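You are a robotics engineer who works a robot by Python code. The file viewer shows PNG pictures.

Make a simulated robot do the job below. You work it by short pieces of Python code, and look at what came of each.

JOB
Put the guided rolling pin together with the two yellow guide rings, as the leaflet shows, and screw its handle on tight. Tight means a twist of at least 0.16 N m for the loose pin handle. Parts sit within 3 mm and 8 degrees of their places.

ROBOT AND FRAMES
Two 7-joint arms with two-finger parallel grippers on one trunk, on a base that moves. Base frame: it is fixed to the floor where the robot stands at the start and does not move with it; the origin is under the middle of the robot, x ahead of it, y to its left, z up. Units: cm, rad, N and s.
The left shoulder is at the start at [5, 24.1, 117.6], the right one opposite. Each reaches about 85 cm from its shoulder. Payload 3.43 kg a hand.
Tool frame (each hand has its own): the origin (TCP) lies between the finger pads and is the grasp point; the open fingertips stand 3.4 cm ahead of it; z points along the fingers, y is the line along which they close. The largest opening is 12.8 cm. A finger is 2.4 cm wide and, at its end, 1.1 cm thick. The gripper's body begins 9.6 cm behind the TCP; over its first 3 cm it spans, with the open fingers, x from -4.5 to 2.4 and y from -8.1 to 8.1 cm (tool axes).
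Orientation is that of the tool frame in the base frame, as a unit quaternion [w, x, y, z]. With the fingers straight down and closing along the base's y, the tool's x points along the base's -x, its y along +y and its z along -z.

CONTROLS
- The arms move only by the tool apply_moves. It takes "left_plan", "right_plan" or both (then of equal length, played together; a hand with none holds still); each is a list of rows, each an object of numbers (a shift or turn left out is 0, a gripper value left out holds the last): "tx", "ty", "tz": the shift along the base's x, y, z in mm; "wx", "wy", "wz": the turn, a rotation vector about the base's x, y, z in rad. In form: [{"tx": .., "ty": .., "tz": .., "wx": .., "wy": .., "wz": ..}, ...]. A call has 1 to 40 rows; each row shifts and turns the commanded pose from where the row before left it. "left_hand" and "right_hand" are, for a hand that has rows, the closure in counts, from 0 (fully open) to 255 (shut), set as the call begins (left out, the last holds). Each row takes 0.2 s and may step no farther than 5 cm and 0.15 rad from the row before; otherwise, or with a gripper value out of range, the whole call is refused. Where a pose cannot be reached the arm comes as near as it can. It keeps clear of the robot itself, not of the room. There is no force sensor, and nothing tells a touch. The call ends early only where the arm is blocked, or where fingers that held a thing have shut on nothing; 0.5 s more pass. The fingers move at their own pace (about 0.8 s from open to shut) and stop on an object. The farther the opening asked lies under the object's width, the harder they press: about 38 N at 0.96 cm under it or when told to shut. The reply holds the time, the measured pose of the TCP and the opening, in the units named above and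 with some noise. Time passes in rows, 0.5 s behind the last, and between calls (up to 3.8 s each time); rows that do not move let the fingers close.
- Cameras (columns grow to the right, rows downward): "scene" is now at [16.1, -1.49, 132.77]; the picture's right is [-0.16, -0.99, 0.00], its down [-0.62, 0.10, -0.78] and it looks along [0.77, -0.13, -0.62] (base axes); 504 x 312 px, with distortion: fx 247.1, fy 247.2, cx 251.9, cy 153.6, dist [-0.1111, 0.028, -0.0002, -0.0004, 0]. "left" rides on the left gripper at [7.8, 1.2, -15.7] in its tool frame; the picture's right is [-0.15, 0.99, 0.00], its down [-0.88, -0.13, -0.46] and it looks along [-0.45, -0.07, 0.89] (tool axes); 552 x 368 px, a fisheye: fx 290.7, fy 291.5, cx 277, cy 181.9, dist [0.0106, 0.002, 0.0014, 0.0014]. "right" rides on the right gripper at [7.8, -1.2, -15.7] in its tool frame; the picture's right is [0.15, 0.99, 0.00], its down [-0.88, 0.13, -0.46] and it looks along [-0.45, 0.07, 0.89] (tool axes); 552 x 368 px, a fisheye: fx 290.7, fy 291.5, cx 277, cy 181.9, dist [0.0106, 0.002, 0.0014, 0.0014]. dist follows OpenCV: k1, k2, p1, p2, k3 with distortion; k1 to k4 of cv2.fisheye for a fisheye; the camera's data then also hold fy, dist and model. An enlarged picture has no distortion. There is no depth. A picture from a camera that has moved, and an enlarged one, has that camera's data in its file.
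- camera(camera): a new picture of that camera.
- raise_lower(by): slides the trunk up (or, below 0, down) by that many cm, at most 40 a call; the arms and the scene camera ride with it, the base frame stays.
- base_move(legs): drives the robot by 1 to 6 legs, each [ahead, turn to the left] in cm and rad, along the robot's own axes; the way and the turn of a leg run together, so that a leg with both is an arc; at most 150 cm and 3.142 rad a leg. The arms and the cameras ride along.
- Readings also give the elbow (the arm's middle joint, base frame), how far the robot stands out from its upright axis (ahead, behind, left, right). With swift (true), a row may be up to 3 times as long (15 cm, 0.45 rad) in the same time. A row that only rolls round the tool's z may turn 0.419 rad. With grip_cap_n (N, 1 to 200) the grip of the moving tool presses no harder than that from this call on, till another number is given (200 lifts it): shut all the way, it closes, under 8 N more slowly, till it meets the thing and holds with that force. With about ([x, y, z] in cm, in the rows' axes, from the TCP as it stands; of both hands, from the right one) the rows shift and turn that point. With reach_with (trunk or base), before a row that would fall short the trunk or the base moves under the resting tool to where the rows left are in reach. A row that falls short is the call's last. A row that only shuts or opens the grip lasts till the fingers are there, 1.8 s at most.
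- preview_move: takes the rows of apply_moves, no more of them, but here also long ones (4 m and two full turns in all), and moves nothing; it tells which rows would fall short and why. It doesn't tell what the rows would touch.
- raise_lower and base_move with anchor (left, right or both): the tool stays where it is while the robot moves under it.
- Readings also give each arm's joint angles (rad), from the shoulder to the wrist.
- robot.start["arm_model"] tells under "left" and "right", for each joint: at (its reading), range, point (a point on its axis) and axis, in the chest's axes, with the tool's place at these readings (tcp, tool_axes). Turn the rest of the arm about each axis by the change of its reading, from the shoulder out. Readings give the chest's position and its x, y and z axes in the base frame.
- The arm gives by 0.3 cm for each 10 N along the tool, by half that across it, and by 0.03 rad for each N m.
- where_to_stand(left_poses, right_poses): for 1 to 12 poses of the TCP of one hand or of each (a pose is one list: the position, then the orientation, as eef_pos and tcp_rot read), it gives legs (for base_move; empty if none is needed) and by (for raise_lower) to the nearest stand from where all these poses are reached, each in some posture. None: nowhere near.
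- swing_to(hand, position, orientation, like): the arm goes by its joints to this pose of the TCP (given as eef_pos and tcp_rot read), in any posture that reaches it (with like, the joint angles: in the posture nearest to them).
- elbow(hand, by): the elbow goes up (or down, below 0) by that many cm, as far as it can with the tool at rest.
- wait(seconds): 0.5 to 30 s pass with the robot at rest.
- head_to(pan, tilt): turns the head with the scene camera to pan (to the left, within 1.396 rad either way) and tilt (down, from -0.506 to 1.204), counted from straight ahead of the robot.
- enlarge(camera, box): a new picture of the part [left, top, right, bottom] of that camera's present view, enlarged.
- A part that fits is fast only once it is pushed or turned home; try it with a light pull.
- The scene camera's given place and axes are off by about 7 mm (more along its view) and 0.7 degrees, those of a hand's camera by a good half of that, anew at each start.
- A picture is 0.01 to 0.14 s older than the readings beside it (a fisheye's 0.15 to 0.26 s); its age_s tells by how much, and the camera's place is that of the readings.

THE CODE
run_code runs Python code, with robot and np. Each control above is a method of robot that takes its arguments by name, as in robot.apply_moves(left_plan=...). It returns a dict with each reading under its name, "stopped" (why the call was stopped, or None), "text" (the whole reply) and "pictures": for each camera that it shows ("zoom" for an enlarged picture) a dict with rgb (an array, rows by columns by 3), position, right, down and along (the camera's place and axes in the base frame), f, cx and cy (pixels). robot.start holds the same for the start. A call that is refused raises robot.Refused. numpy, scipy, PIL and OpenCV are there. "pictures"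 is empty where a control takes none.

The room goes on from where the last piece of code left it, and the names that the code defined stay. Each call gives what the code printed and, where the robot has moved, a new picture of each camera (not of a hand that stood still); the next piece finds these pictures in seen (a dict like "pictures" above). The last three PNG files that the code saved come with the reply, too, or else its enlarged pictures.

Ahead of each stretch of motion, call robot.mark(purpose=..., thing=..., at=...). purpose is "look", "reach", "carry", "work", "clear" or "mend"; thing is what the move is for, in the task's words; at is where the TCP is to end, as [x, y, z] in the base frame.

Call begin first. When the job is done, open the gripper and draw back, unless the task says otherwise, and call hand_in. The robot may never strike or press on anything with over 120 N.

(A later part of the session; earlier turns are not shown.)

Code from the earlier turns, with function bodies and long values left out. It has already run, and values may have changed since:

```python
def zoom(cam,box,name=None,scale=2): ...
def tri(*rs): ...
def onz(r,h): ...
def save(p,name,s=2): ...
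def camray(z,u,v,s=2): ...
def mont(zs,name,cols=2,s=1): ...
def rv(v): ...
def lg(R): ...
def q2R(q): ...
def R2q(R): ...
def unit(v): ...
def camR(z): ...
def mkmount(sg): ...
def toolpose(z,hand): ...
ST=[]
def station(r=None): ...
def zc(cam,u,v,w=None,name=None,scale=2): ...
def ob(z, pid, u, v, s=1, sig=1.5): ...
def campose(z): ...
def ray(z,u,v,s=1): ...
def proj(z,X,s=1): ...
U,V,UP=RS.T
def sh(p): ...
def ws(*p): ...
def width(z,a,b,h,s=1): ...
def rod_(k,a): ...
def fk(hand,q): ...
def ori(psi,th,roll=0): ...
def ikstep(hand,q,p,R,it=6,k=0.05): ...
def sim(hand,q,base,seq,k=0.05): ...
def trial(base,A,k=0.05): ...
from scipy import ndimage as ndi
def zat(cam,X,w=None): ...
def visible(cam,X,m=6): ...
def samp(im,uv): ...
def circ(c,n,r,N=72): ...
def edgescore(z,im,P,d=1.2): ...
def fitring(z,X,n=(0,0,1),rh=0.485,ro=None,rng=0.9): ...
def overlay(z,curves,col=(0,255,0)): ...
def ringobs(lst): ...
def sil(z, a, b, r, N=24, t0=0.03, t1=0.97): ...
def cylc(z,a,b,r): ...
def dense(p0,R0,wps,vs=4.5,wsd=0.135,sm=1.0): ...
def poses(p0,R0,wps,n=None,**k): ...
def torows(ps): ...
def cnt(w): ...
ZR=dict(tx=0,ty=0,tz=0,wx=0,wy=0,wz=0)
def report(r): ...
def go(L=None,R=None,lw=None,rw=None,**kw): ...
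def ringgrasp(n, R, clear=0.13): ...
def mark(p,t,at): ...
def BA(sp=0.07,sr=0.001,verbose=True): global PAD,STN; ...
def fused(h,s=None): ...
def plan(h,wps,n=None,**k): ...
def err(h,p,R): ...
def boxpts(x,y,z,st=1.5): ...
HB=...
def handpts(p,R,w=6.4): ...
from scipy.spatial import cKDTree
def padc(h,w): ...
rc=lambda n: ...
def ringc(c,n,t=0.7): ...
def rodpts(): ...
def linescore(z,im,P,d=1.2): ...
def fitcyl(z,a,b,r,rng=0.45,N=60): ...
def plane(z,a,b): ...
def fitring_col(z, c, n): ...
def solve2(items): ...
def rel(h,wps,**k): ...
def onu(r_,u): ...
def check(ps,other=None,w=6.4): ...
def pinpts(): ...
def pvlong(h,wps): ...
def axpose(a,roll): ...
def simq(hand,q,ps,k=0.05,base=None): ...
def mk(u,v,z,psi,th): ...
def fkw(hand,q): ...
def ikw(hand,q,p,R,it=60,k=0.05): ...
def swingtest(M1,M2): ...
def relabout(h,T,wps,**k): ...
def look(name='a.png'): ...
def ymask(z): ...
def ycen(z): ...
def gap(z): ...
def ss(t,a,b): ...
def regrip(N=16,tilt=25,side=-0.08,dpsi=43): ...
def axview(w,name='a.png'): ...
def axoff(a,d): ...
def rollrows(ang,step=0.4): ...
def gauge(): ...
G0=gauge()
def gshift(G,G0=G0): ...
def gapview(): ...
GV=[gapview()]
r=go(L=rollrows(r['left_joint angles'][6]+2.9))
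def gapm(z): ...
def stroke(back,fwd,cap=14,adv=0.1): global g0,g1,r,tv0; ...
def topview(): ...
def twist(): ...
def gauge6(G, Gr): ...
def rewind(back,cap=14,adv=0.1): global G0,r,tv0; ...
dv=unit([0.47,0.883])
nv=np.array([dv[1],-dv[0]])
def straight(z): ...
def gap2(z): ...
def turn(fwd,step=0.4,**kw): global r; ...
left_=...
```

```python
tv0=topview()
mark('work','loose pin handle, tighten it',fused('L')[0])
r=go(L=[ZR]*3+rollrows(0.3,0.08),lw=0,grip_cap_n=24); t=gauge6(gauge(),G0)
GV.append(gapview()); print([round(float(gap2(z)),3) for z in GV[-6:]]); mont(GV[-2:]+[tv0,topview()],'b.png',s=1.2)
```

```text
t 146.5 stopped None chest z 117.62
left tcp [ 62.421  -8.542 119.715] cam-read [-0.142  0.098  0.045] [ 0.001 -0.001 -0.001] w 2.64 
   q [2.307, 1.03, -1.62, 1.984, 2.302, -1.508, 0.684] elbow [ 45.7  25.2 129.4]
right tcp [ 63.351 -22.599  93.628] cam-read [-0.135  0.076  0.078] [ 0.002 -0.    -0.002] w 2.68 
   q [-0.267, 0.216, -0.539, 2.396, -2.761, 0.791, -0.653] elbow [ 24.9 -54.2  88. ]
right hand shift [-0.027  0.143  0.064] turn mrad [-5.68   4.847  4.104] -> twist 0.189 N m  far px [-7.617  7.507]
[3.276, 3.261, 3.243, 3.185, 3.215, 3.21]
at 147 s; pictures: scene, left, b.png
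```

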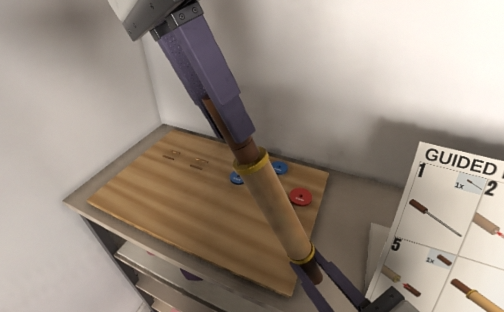

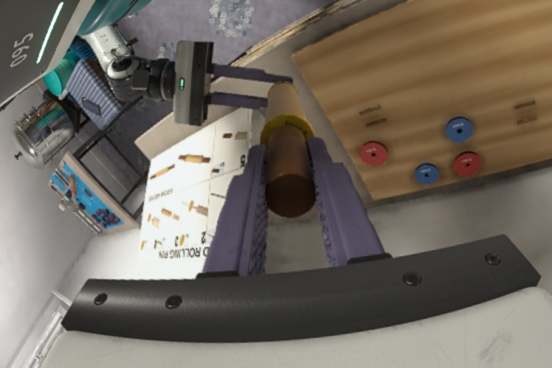

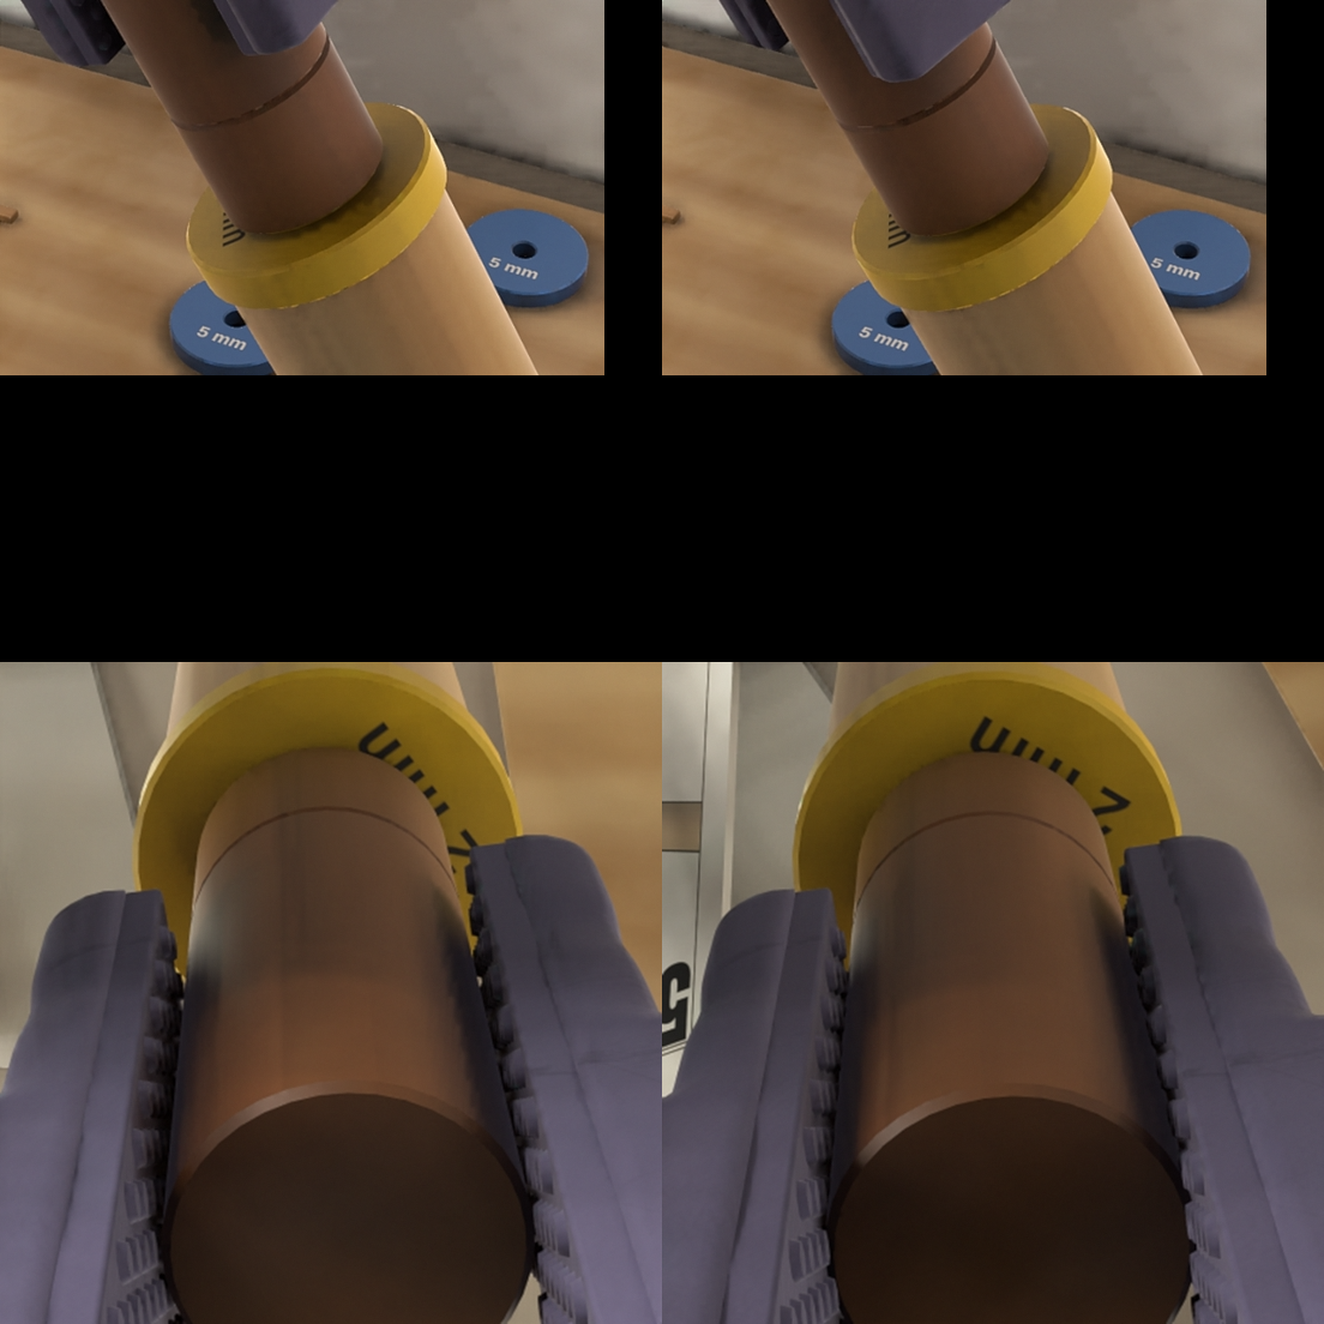

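```python
tv0=topview()
r=go(L=[ZR]*3+rollrows(0.32,0.08),lw=0,grip_cap_n=200); t=gauge6(gauge(),G0); print(gshift(gauge(),G0).T)
GV.append(gapview()); print([round(float(gap2(z)),3) for z in GV[-6:]]); mont(GV[-2:]+[tv0,topview()],'b.png',s=1.2)
```

```text
t 148.3 stopped None chest z 117.49
left tcp [ 62.471  -8.6   119.591] cam-read [-0.126  0.001 -0.049] [-0.001 -0.     0.002] w 2.62 
   q [2.285, 1.031, -1.593, 1.984, 2.292, -1.518, 0.377] elbow [ 46.1  24.9 129.1]
right tcp [ 63.497 -22.573  93.728] cam-read [0.033 0.091 0.158] [-0.    -0.002 -0.002] w 2.69 
   q [-0.271, 0.213, -0.539, 2.398, -2.772, 0.789, -0.653] elbow [ 25.  -54.3  87.7]
right hand shift [0.016 0.197 0.049] turn mrad [-12.358  -0.609   4.19 ] -> twist 0.412 N m  far px [-14.625   7.509]
[[-16.838 -20.499 -14.626 -14.385 -23.929]
 [ -4.13   -1.545   7.508  -8.182   2.705]]
[3.261, 3.243, 3.185, 3.215, 3.21, 3.139]
at 148 s; pictures: scene, left, b.png
```

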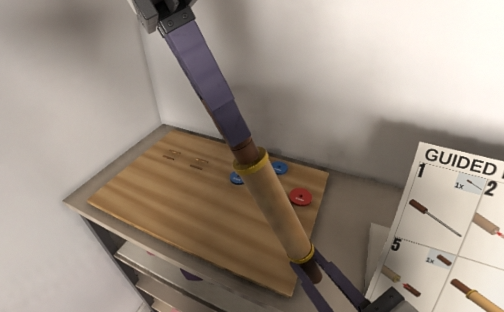

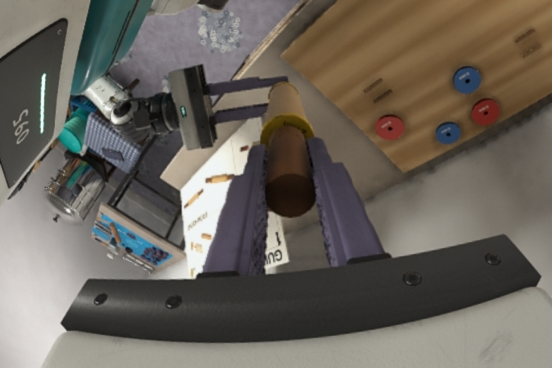

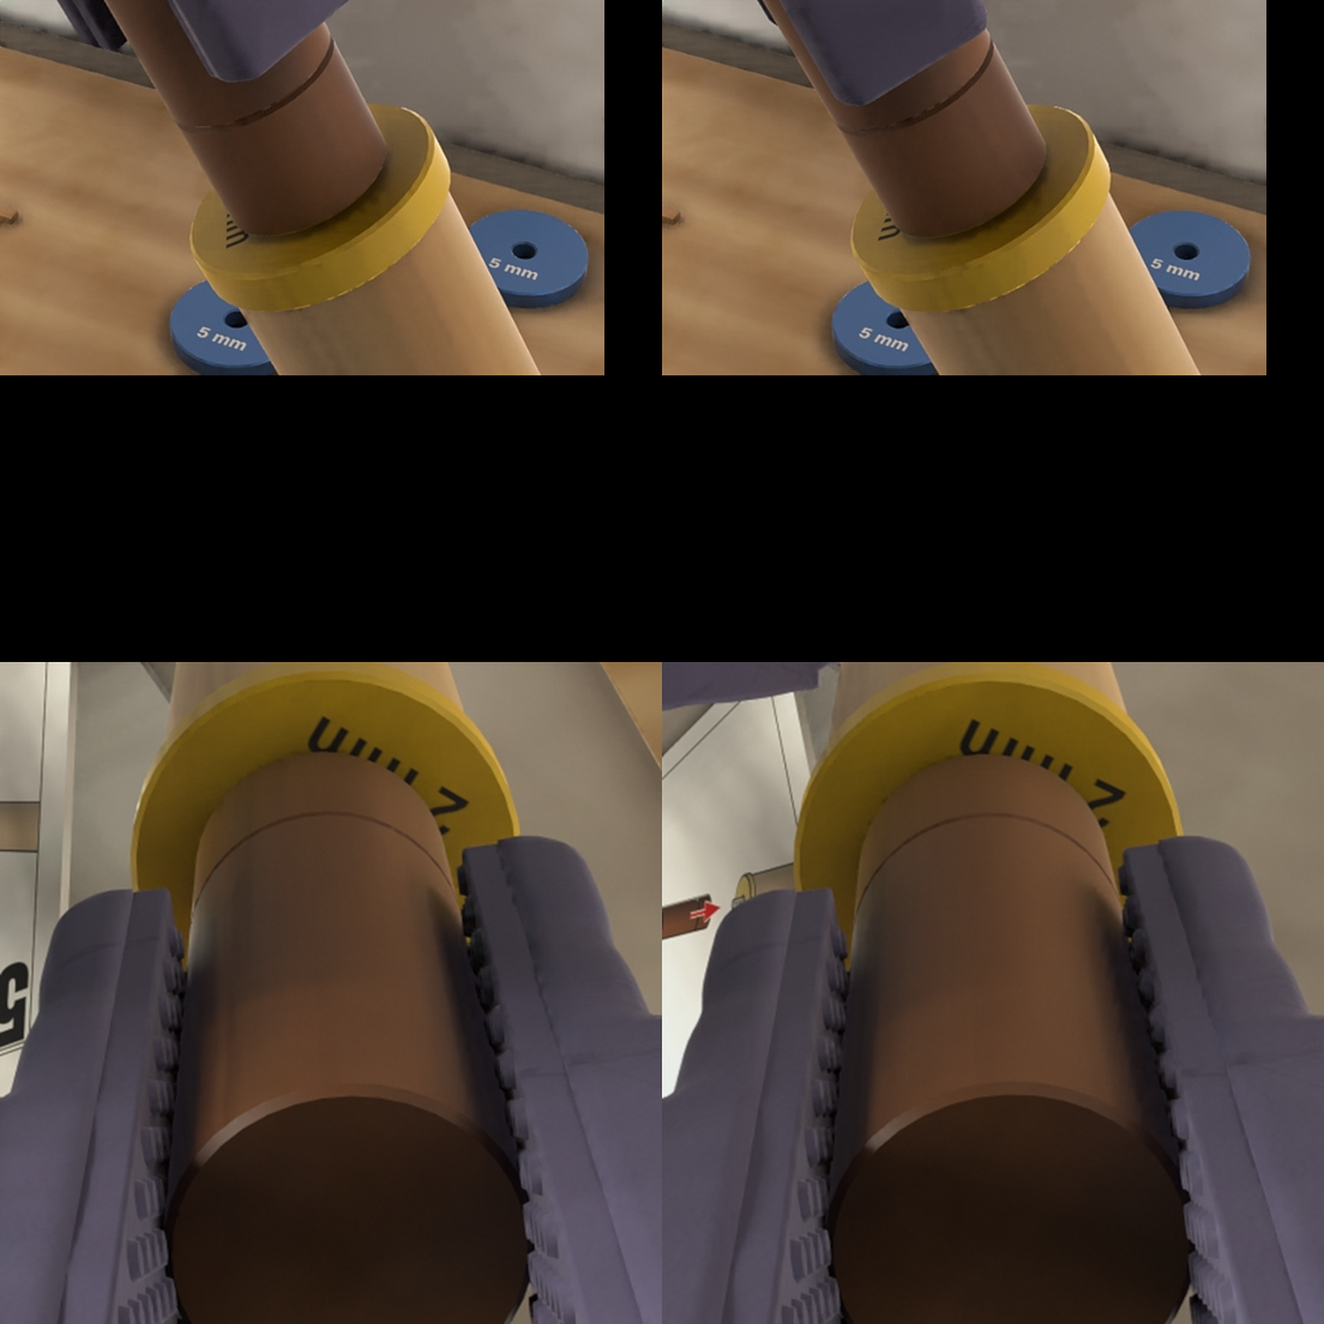

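```python
mark('clear','loose pin handle',fused('L')[0])
r=go(L=[ZR],lw=7.6); gauge6(gauge(),G0)
GV.append(gapview()); print(gap2(GV[-1]))
pR,RR=ST[-1]['R']
e=zat('right',pR+RR@[3.5,0,2.3],130); a,d=axview(7.6,'b.png')
mont([{'rgb':straight(GV[-1]).astype(np.uint8)},overlay(e,cylc(e,pR+RR@[-5.3,0,2.3],pR+RR@[3.15,0,2.3],1.39))],'a.png',s=1.4)
def regrip2(N=16):
    pR,RR=fused('R'); pL,RL=fused('L'); G=pR+RR@[0,0,2.3]
    c0=pL+RL@[0,0,2.3]; a0=unit(c0-G); L0=np.linalg.norm(c0-G)
    w=np.cross(a0,UP); w=unit(w)*np.arcsin(np.linalg.norm(w))
    x1=rv(w)@RL[:,0]; phi=-np.arctan2(np.cross(x1,V)[2],x1@V); print('L0',L0,'phi',phi)
    PL=[];PR=[]
    for t in np.linspace(0,1,N+1):
        W=rv(w*ss(t,0.1,1))
        Rl=RL@rv([0,0,phi*ss(t,0,0.62)])@rv([0,-np.radians(62)*ss(t,0.05,0.9),0])
        pl=c0-a0*(L0-12.9)*ss(t,0.3,1)-Rl@[0,0,2.3]
        PL.append((G+W@(pl-G),W@Rl)); PR.append((G+W@(pR-G),W@RR))
    return PL,PR
PL,PR=regrip2(18)
PIN=np.concatenate([circ([x,0,2.3],[1,0,0],2.2 if 3<x<22.6 else 1.4,12) for x in np.arange(-5.3,31.2,0.7)])
print(sh(PL[-1][0]),sh(PL[-1][1][:,2]),max(np.linalg.norm([x['wx'],x['wy'],x['wz']]) for x in torows(PL)))
print([round(float(cKDTree(b[0]+PIN@b[1].T).query(a_[0]+HB@a_[1].T)[0].min()),1) for a_,b in zip(PL,PR)])
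check(PL,handpts(*PR[-1],2.7),7.6);check(PR,None,2.7)
Q,E,EL=simq('left',r['left_joint angles'],PL); print(np.c_[Q,E,EL].round(2)[2::3])
print(robot.preview_move(left_plan=torows(PL),right_plan=torows(PR))['text'])
```

```text
t 149.2 stopped None chest z 117.49
left tcp [ 62.395  -8.596 119.67 ] cam-read [-0.149 -0.039 -0.04 ] [-0.002 -0.    -0.001] w 7.59 
   q [2.279, 1.031, -1.59, 1.986, 2.29, -1.518, 0.365] elbow [ 46.3  24.9 129. ]
right tcp [ 63.442 -22.542  93.617] cam-read [-0.024  0.123  0.057] [-0.001 -0.    -0.001] w 2.69 
   q [-0.257, 0.222, -0.538, 2.398, -2.752, 0.803, -0.651] elbow [ 25.2 -54.4  88.1]
right hand shift [ 0.014 -0.015  0.015] turn mrad [ 0.996  0.218 -0.242] -> twist -0.033 N m  far px [ 1.074 -0.198]
3.2325521769449534
L0 27.27105657449069 phi 0.8315450665251878
[ 64.958 -18.935 106.946] [ 0.    -0.882 -0.471] 0.12718231205635475
[8.1, 8.1, 8.1, 8.0, 7.9, 7.9, 7.8, 7.3, 6.4, 5.6, 4.7, 4.2, 4.9, 5.7, 6.4, 6.6, 6.3, 6.2, 6.2]
wall shelf 8.3 {'wall': 29.2, 'back': 26.5, 'board': 18.0, 'leaf': 12.9, 'other': 10.1} 18 rows
wall shelf 35.9 {'wall': 59.3, 'back': 32.6, 'board': 3.1, 'leaf': 4.1, 'other': 99.0} 18 rows
[[  2.25   1.07  -1.54   2.02   2.27  -1.49   0.23   0.    45.74  25.48 128.08]
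 [  2.17   1.15  -1.47   2.08   2.26  -1.35  -0.09   0.    44.74  26.75 125.88]
 [  1.97   1.18  -1.44   2.1    2.33  -1.14  -0.5    0.    45.25  27.23 123.05]
 [  1.74   1.18  -1.47   2.13   2.38  -0.92  -0.75   0.    46.24  27.18 120.09]
 [  1.57   1.16  -1.5    2.15   2.37  -0.76  -0.89   0.    46.99  26.9  117.7 ]
 [  1.54   1.13  -1.51   2.14   2.32  -0.74  -0.88   0.    47.71  26.5  117.13]]
every row is in reach
at 149 s; pictures: scene, left, b.png, a.png
```

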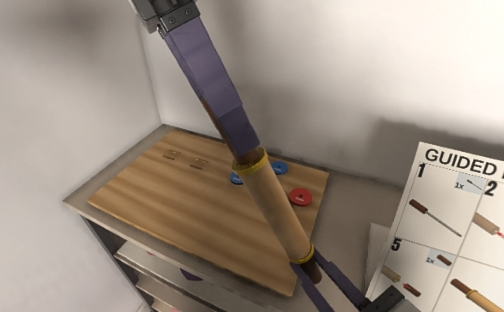

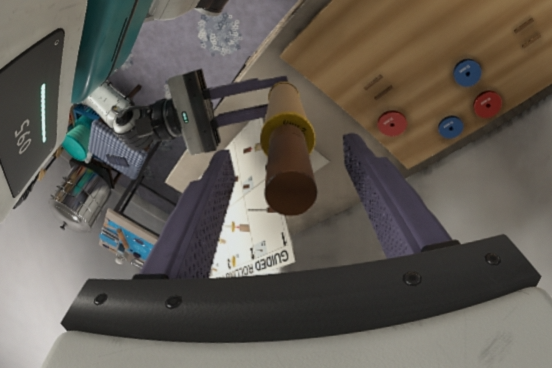

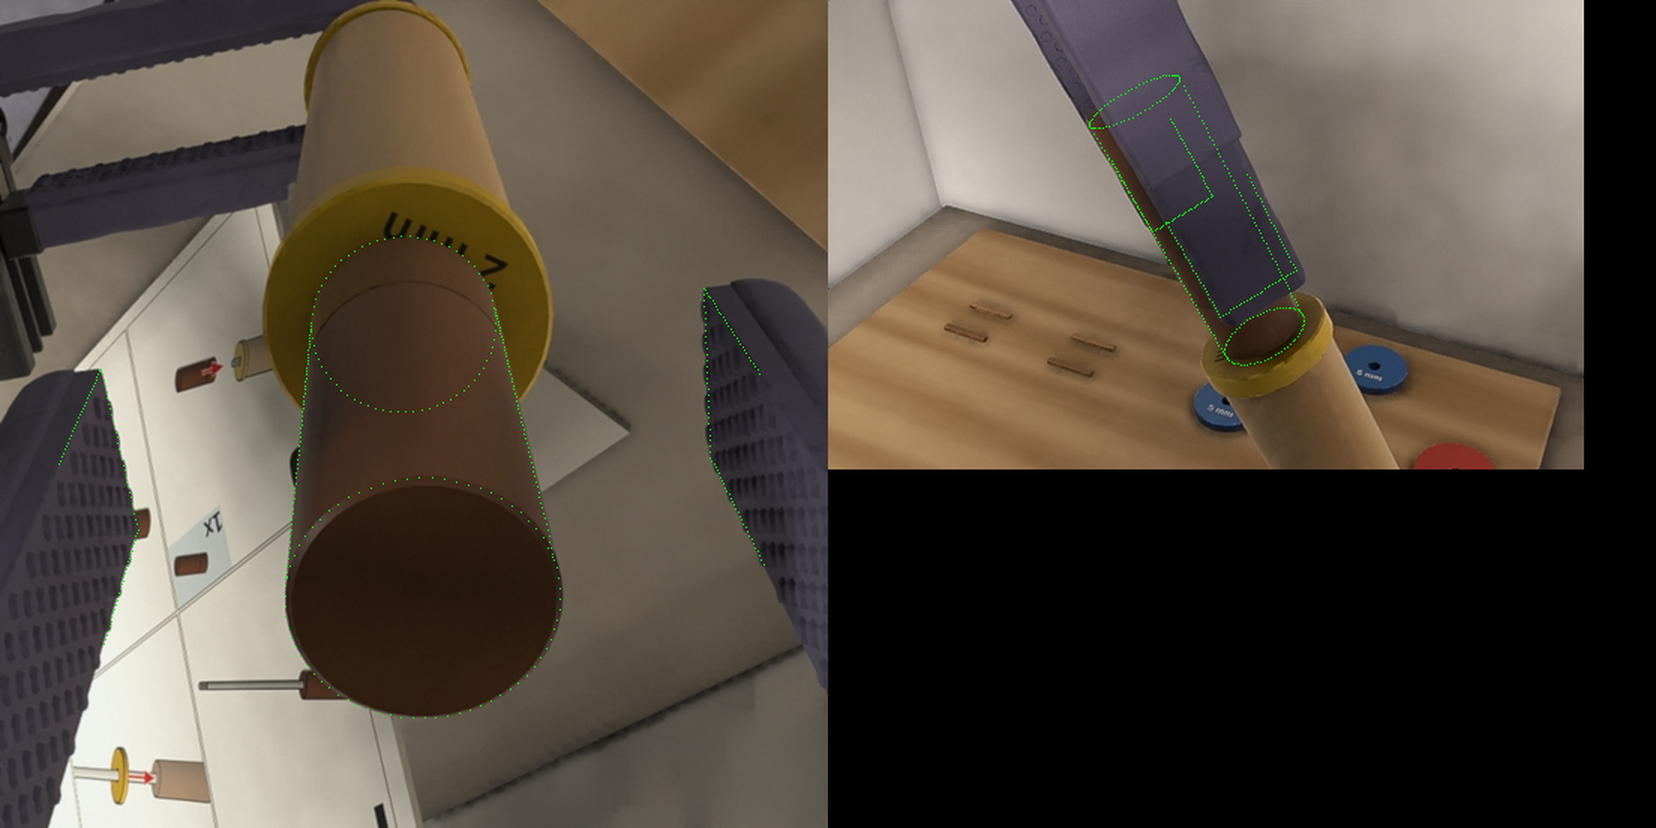

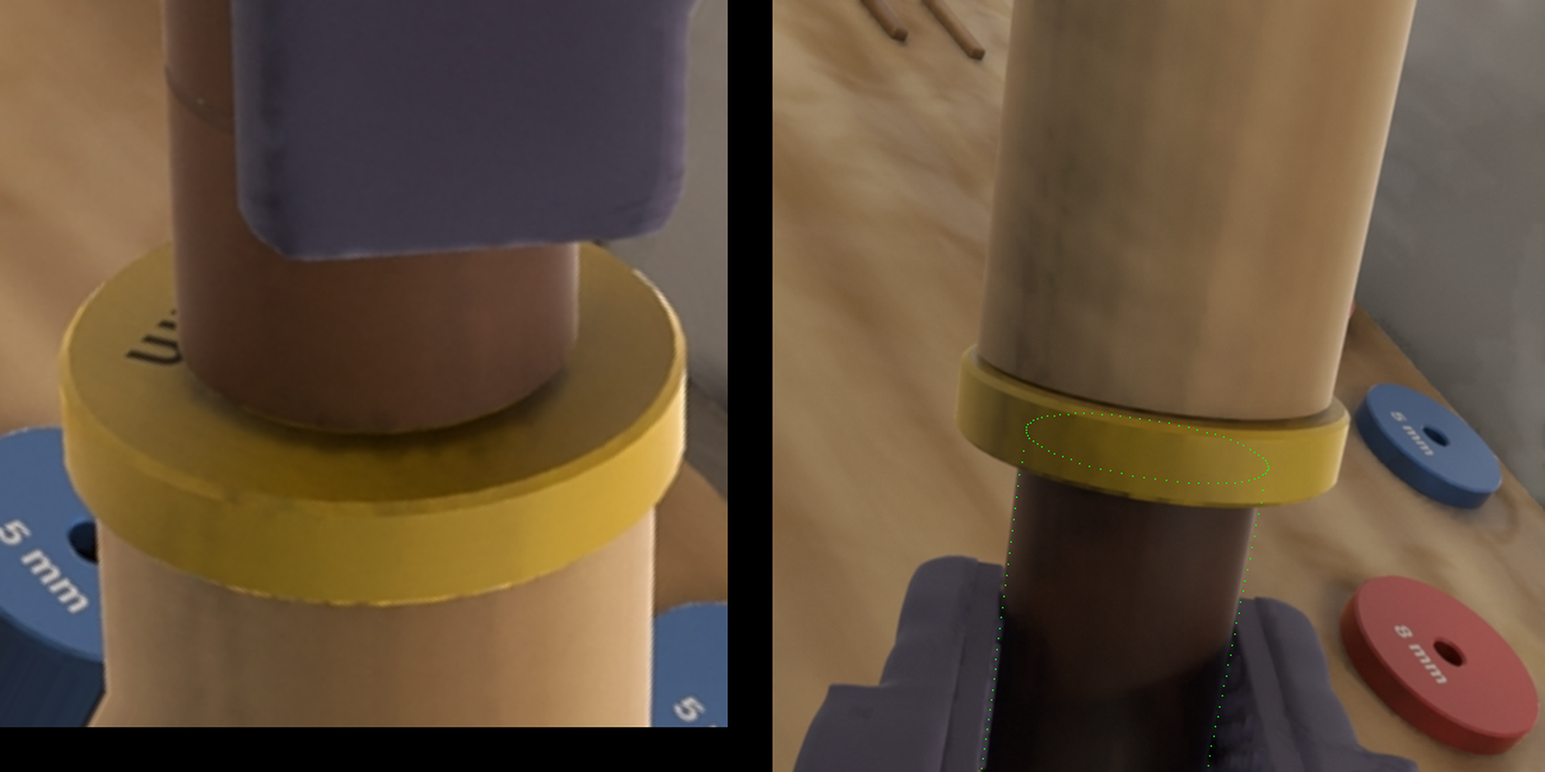

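```python
mark('reach','assembled rolling pin, by its barrel',PL[-1][0])
r=go(L=torows(PL),R=torows(PR)); err('L',*PL[-1]);err('R',*PR[-1])
pL,RL=ST[-1]['L']; nT=PL[-1][1].T@UP; c=pL+RL@[0,0,2.3]; n=RL@nT
a=zat('left',c,230); d=zat('scene',c,200)
mont([overlay(z,cylc(z,c-n*9,c+n*9,2.0)+padc('L',7.6)) for z in (a,d)],'a.png',s=1.5)
A,B,rr=fitcyl(a,c-n*7,c+n*6,2.0); print(RL.T@(A-c+n*7),RL.T@(B-c-n*6))
```

```text
t 153.1 stopped None chest z 117.52
left tcp [ 64.863 -19.087 107.005] cam-read [-0.028 -0.006 -0.055] [ 0.001  0.002 -0.001] w 7.59 
   q [1.607, 1.134, -1.595, 2.145, 2.356, -0.712, -0.915] elbow [ 47.5  26.4 118. ]
right tcp [ 63.55  -22.84   92.888] cam-read [ 0.028 -0.062 -0.052] [-0.001 -0.    -0.003] w 2.69 
   q [-0.253, 0.422, -0.607, 2.213, -2.262, 0.236, -0.677] elbow [ 25.7 -60.2  89.4]
err L [-0.082 -0.146  0.087] [-0.    -0.007 -0.002]
err R [ 0.035 -0.075 -0.054] [ 0.005 -0.    -0.01 ]
  cyl left off [-0.086 -0.056] r 1.985 score 19.0
[-0.001  0.086  0.002] [-0.001  0.056  0.001]
at 153 s; pictures: scene, right, left, a.png
```

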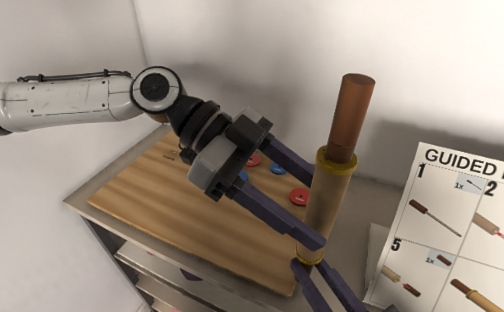

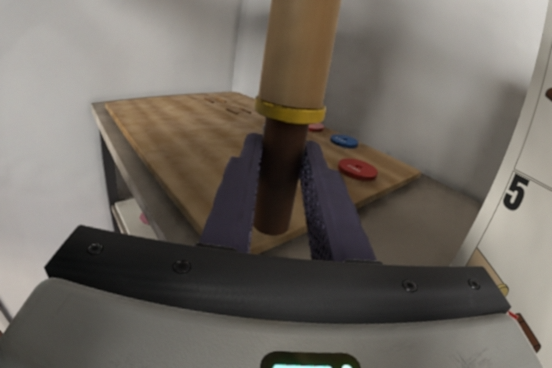

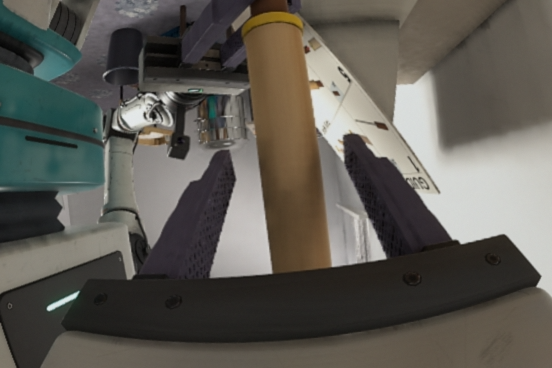

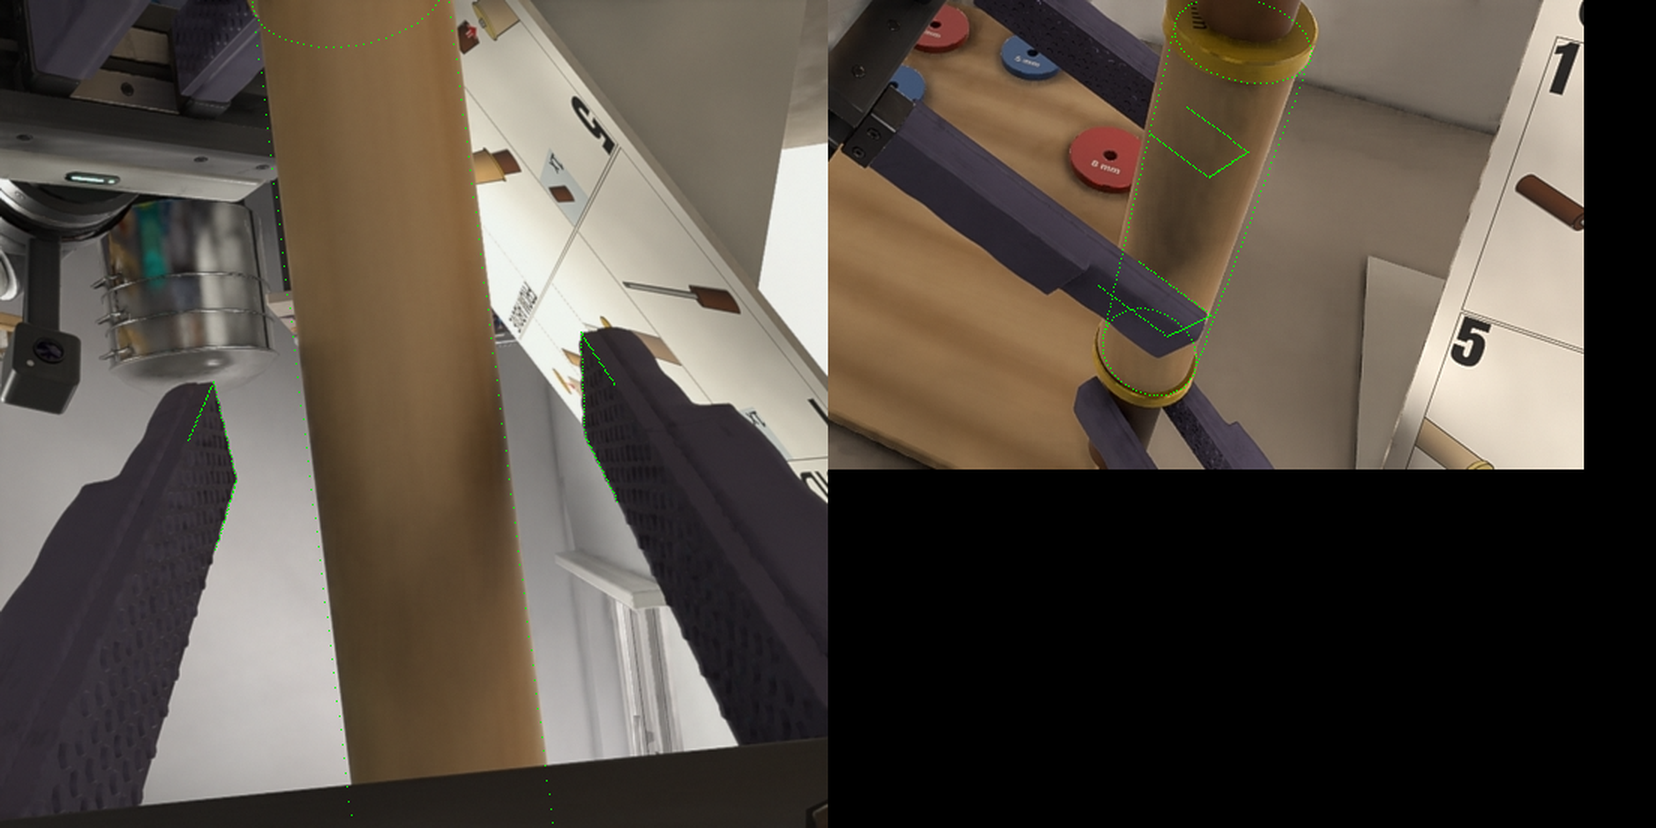

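```python
r=go(L=[ZR],lw=0)
if 3.6<r['left_grip_width']<4.1:
    mark('clear','fixed handle of the rolling pin',fused('R')[0])
    r=go(R=[ZR],rw=6.5)
p0,R0=fused('L'); pR,RR=fused('R'); cTp=np.array([0,0,2.2]); c0=p0+R0@cTp
Rf=ori(-90,-28); print(sh(Rf@nT))
cf=ws(85.35,20.6,87.52)
wp=lambda c,R,k=1:(c-R@cTp,R,k)
ps=poses(p0,R0,[wp(c0+RR[:,2]*4+UP*1.5,R0,0.7),wp(ws(79,3,103),ori(-90,20)),wp(cf+UP*6-V*1.5,Rf),wp(cf+UP*1.8,Rf,0.6)],vs=3.8,wsd=0.125)
psR=poses(pR,RR,[(pR-RR[:,2]*5+UP*1,RR)],vs=2)
check(ps,handpts(pR,RR,6.5),4)
ends=np.array([[sh(p+R@(cTp+nT*k)) for k in (-18.3,18.3)] for p,R in ps]); print(ends.reshape(len(ps),6).round(1))
Q,E,EL=simq('left',r['left_joint angles'],ps); print(np.c_[Q,E,EL].round(2)[2::3])
print(robot.preview_move(left_plan=torows(ps)+[dict(tz=-20)],right_plan=(torows(psR)+[ZR]*40)[:len(ps)])['text'])
```

```text
t 154.6 stopped None chest z 117.52
left tcp [ 64.892 -19.097 107.036] cam-read [-0.021 -0.091  0.136] [ 0.001  0.001 -0.002] w 3.91 
   q [1.606, 1.134, -1.595, 2.147, 2.354, -0.71, -0.911] elbow [ 47.5  26.4 118. ]
right tcp [ 63.549 -22.831  92.879] cam-read [ 0.039 -0.062 -0.051] [-0.002  0.     0.002] w 2.69 
   q [-0.253, 0.422, -0.607, 2.213, -2.262, 0.236, -0.677] elbow [ 25.7 -60.2  89.4]
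t 155.6 stopped None chest z 117.52
left tcp [ 64.881 -19.024 106.881] cam-read [ 0.124 -0.057  0.041] [-0.001  0.    -0.002] w 3.91 
   q [1.606, 1.133, -1.597, 2.147, 2.351, -0.71, -0.909] elbow [ 47.5  26.4 118. ]
right tcp [ 63.477 -22.771  93.04 ] cam-read [-0.009 -0.069 -0.1  ] [ 0.001 -0.001  0.   ] w 6.49 
   q [-0.255, 0.419, -0.606, 2.217, -2.264, 0.239, -0.675] elbow [ 25.6 -60.1  89.3]
[ 0.    -1.     0.002]
wall shelf 4.0 {'wall': 18.1, 'back': 6.1, 'board': 12.3, 'leaf': 13.9, 'other': 9.9} 19 rows
[[ 64.9 -20.9  87.5  64.7 -21.  124.1]
 [ 65.3 -20.4  87.7  65.1 -20.6 124.3]
 [ 66.4 -19.   88.3  66.2 -19.3 124.9]
 [ 68.  -15.8  88.6  67.9 -17.7 125.2]
 [ 69.8 -10.9  88.3  69.7 -16.5 124.5]
 [ 71.7  -5.5  88.   71.6 -15.2 123.3]
 [ 73.5  -0.2  88.   73.4 -13.9 121.9]
 [ 75.3   5.1  88.2  75.3 -12.5 120.3]
 [ 77.2  10.2  88.7  77.2 -10.9 118.5]
 [ 78.8  15.   89.2  78.8  -9.5 116.3]
 [ 79.9  19.1  89.5  79.9  -8.4 113.5]
 [ 80.8  22.8  89.8  80.8  -7.5 110.4]
 [ 81.8  26.3  90.3  81.8  -6.3 107.1]
 [ 82.7  29.5  91.   82.7  -4.8 103.7]
 [ 83.6  32.5  91.8  83.6  -3.1 100.2]
 [ 84.5  35.2  92.6  84.5  -1.2  96.8]
 [ 85.1  37.1  92.6  85.1   0.5  93.7]
 [ 85.3  38.2  91.3  85.4   1.6  91.3]
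 [ 85.3  38.7  89.8  85.4   2.1  89.9]
 [ 85.3  38.9  89.3  85.4   2.3  89.4]]
[[  1.62   1.16  -1.54   2.01   2.4   -0.9   -0.97   0.    47.03  26.87 118.29]
 [  1.74   1.09  -1.57   1.72   2.23  -1.29  -0.96   0.    48.59  25.84 120.29]
 [  1.82   0.96  -1.64   1.42   2.    -1.56  -1.07   0.    51.58  23.44 122.22]
 [  1.84   0.85  -1.78   1.3    1.73  -1.62  -1.11   0.    54.01  21.11 122.9 ]
 [  1.79   0.73  -1.93   1.19   1.46  -1.6   -1.12   0.    56.65  18.28 122.16]
 [  1.69   0.69  -1.98   1.11   1.36  -1.52  -1.12   0.    57.6   17.46 119.72]]
every row is in reach
at 156 s; pictures: scene, right, left
```

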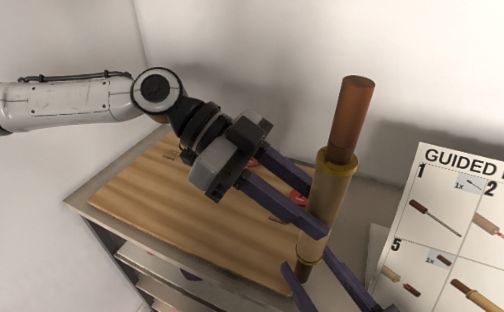

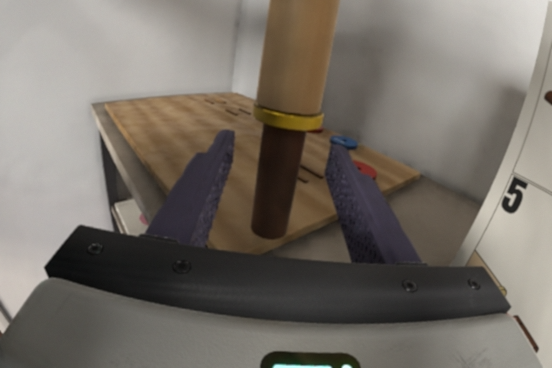

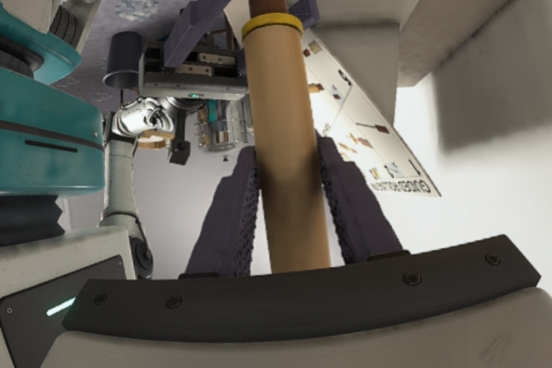

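```python
mark('carry','assembled rolling pin',cf-Rf@cTp)
r=go(L=torows(ps),R=torows(psR)); err('L',*ps[-1])
def pinview():
    pL,RL=ST[-1]['L']; c=pL+RL@cTp; n=RL@nT
    zs=[zat('right',c+n*5,130),zat('scene',c+n*11,84),zat('scene',c-n*9,84),zc('left',276,130,260)]
    mont([overlay(z,cylc(z,c-n*9,c+n*9,2.0)+cylc(z,c-n*18.25,c+n*18.25,1.39)[2:]+rc('b1')) for z in zs],'a.png',s=1.5); return zs
zs=pinview()
```

```text
t 159.8 stopped None chest z 117.53
left tcp [85.511 19.556 91.281] cam-read [ 0.045 -0.152  0.091] [0.001 0.    0.001] w 3.91 
   q [1.709, 0.677, -2.047, 1.087, 1.405, -1.477, -1.121] elbow [ 57.7  17.1 120.4]
right tcp [ 60.307 -26.447  93.847] cam-read [ 0.02   0.057 -0.113] [ 0.     0.003 -0.   ] w 6.49 
   q [-0.363, 0.614, -0.572, 2.335, -2.192, 0.129, -0.677] elbow [ 23.5 -65.6  92.7]
err L [ 0.123  0.058 -0.027] [-0.006  0.     0.003]
at 160 s; pictures: scene, right, left, a.png
```

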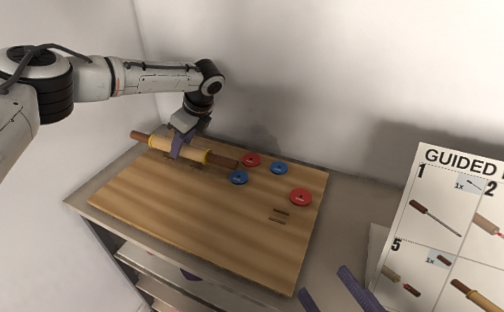

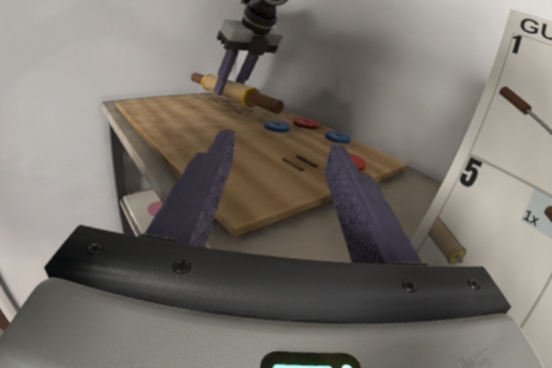

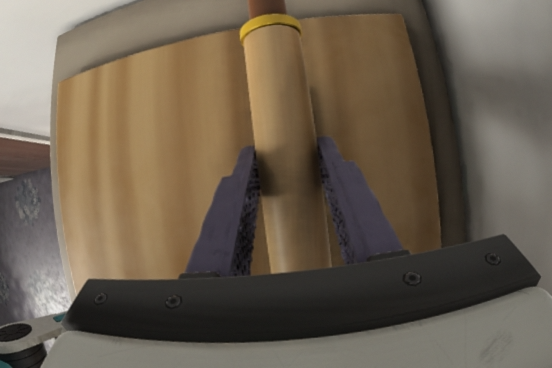

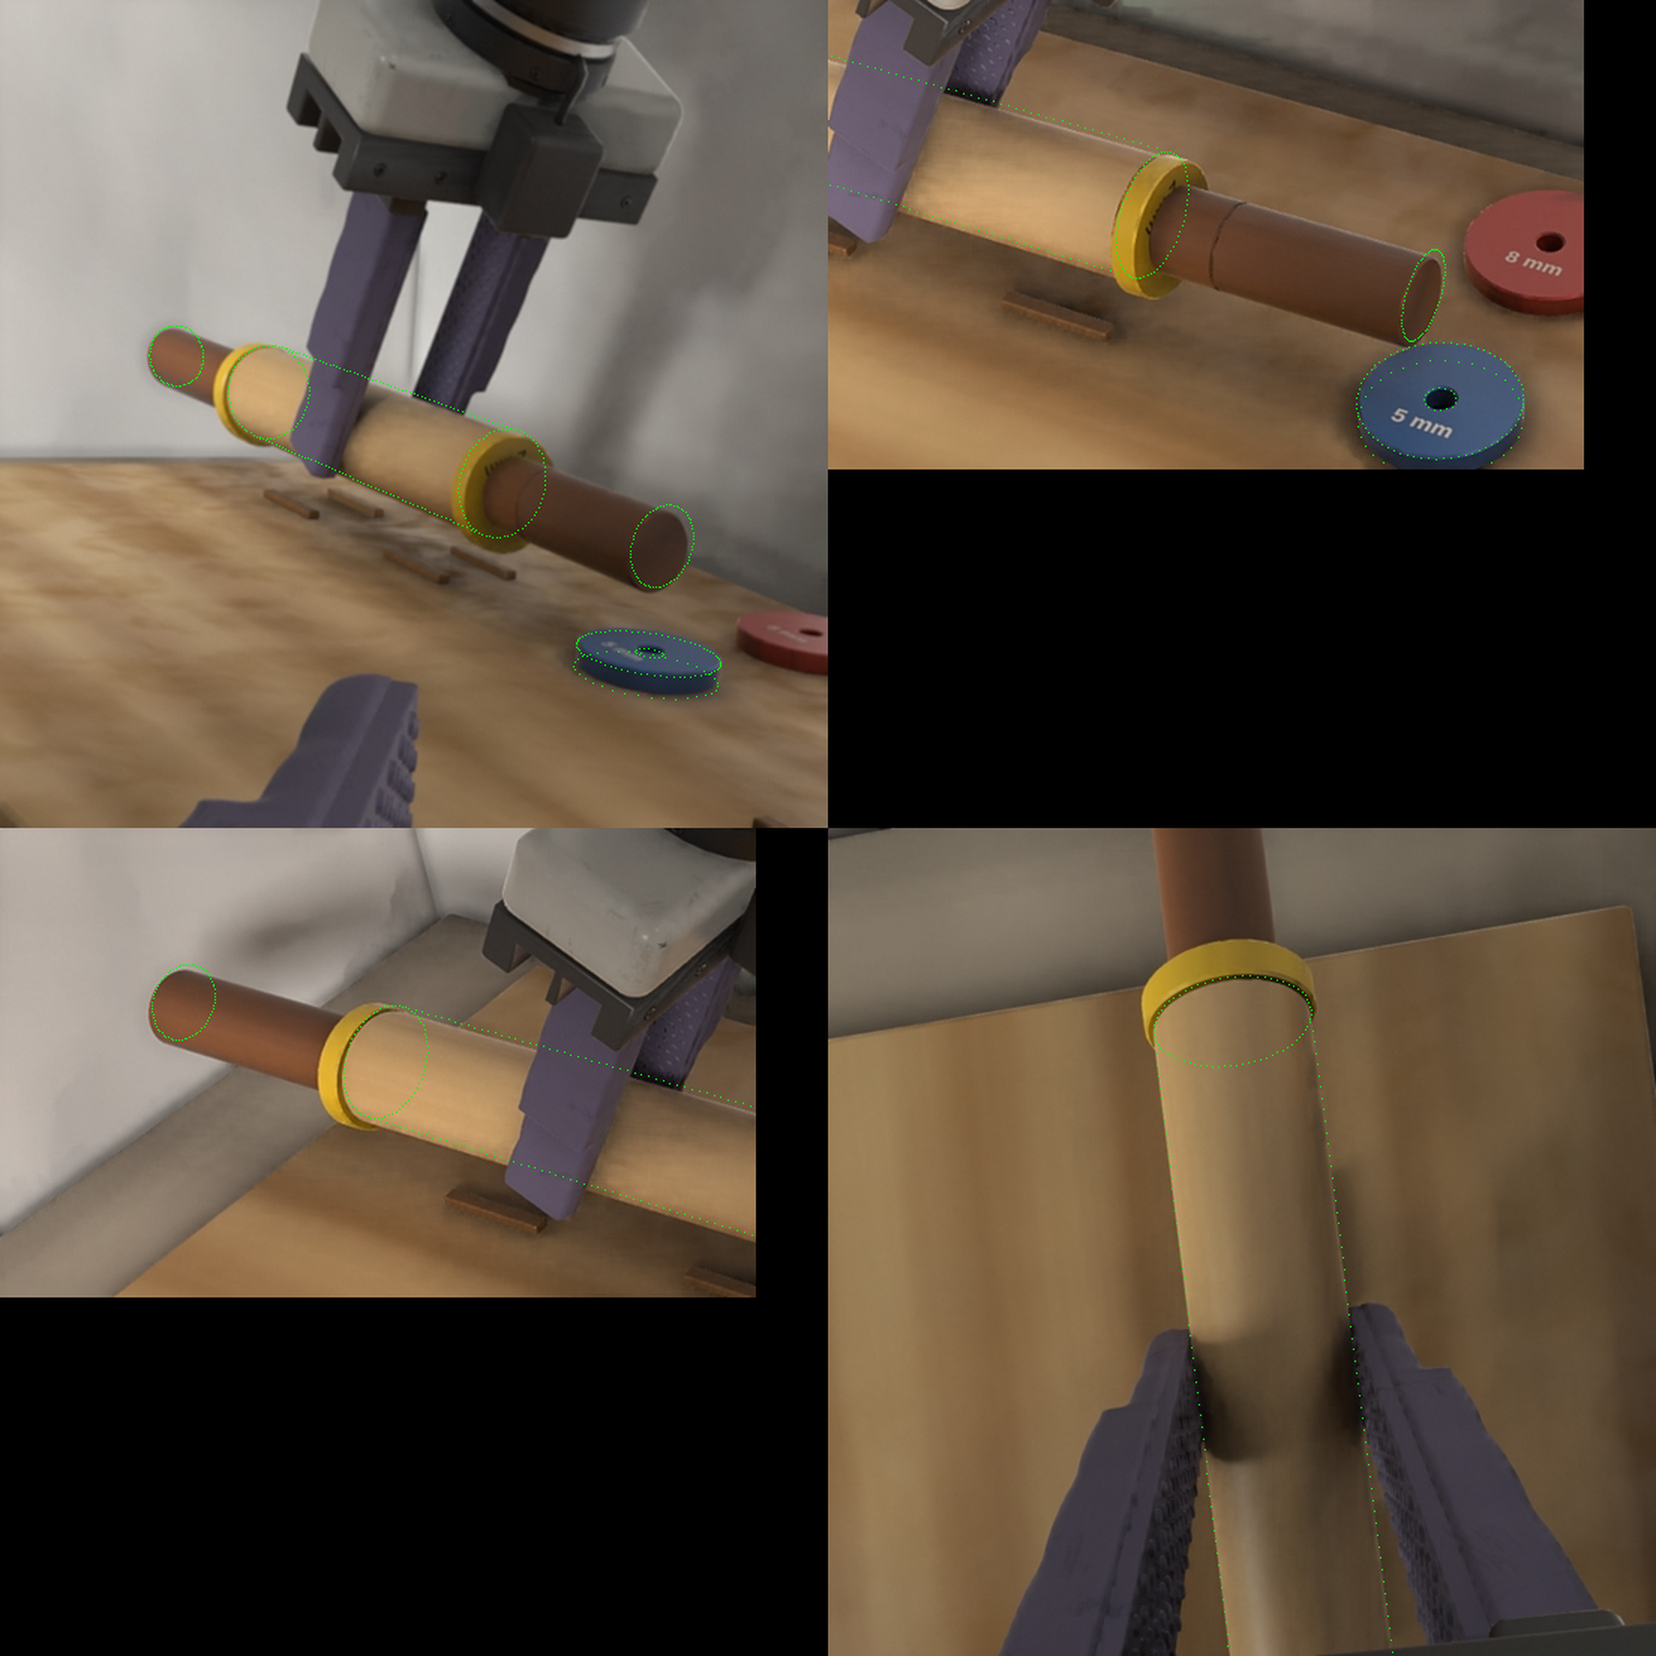

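```python
r=go(L=relabout('L',cTp,[(-UP*1.2-U*0.07+V*0.15,U*0.003),(-UP*1.75-U*0.07+V*0.15,U*0.003,0.5)],vs=0.8,sm=0.5))
zs=pinview()
```

```text
t 160.9 stopped None chest z 117.53
left tcp [85.36  19.846 89.491] cam-read [-0.171 -0.016 -0.029] [-0.     0.001 -0.001] w 3.91 
   q [1.674, 0.674, -2.046, 1.075, 1.393, -1.449, -1.114] elbow [ 58.1  17.2 119.2]
right tcp [ 60.308 -26.447  93.859] cam-read [ 0.021  0.056 -0.101] [-0.001  0.001 -0.002] w 6.49 
   q [-0.363, 0.614, -0.572, 2.335, -2.192, 0.131, -0.677] elbow [ 23.5 -65.6  92.7]
at 161 s; pictures: scene, left, a.png
```

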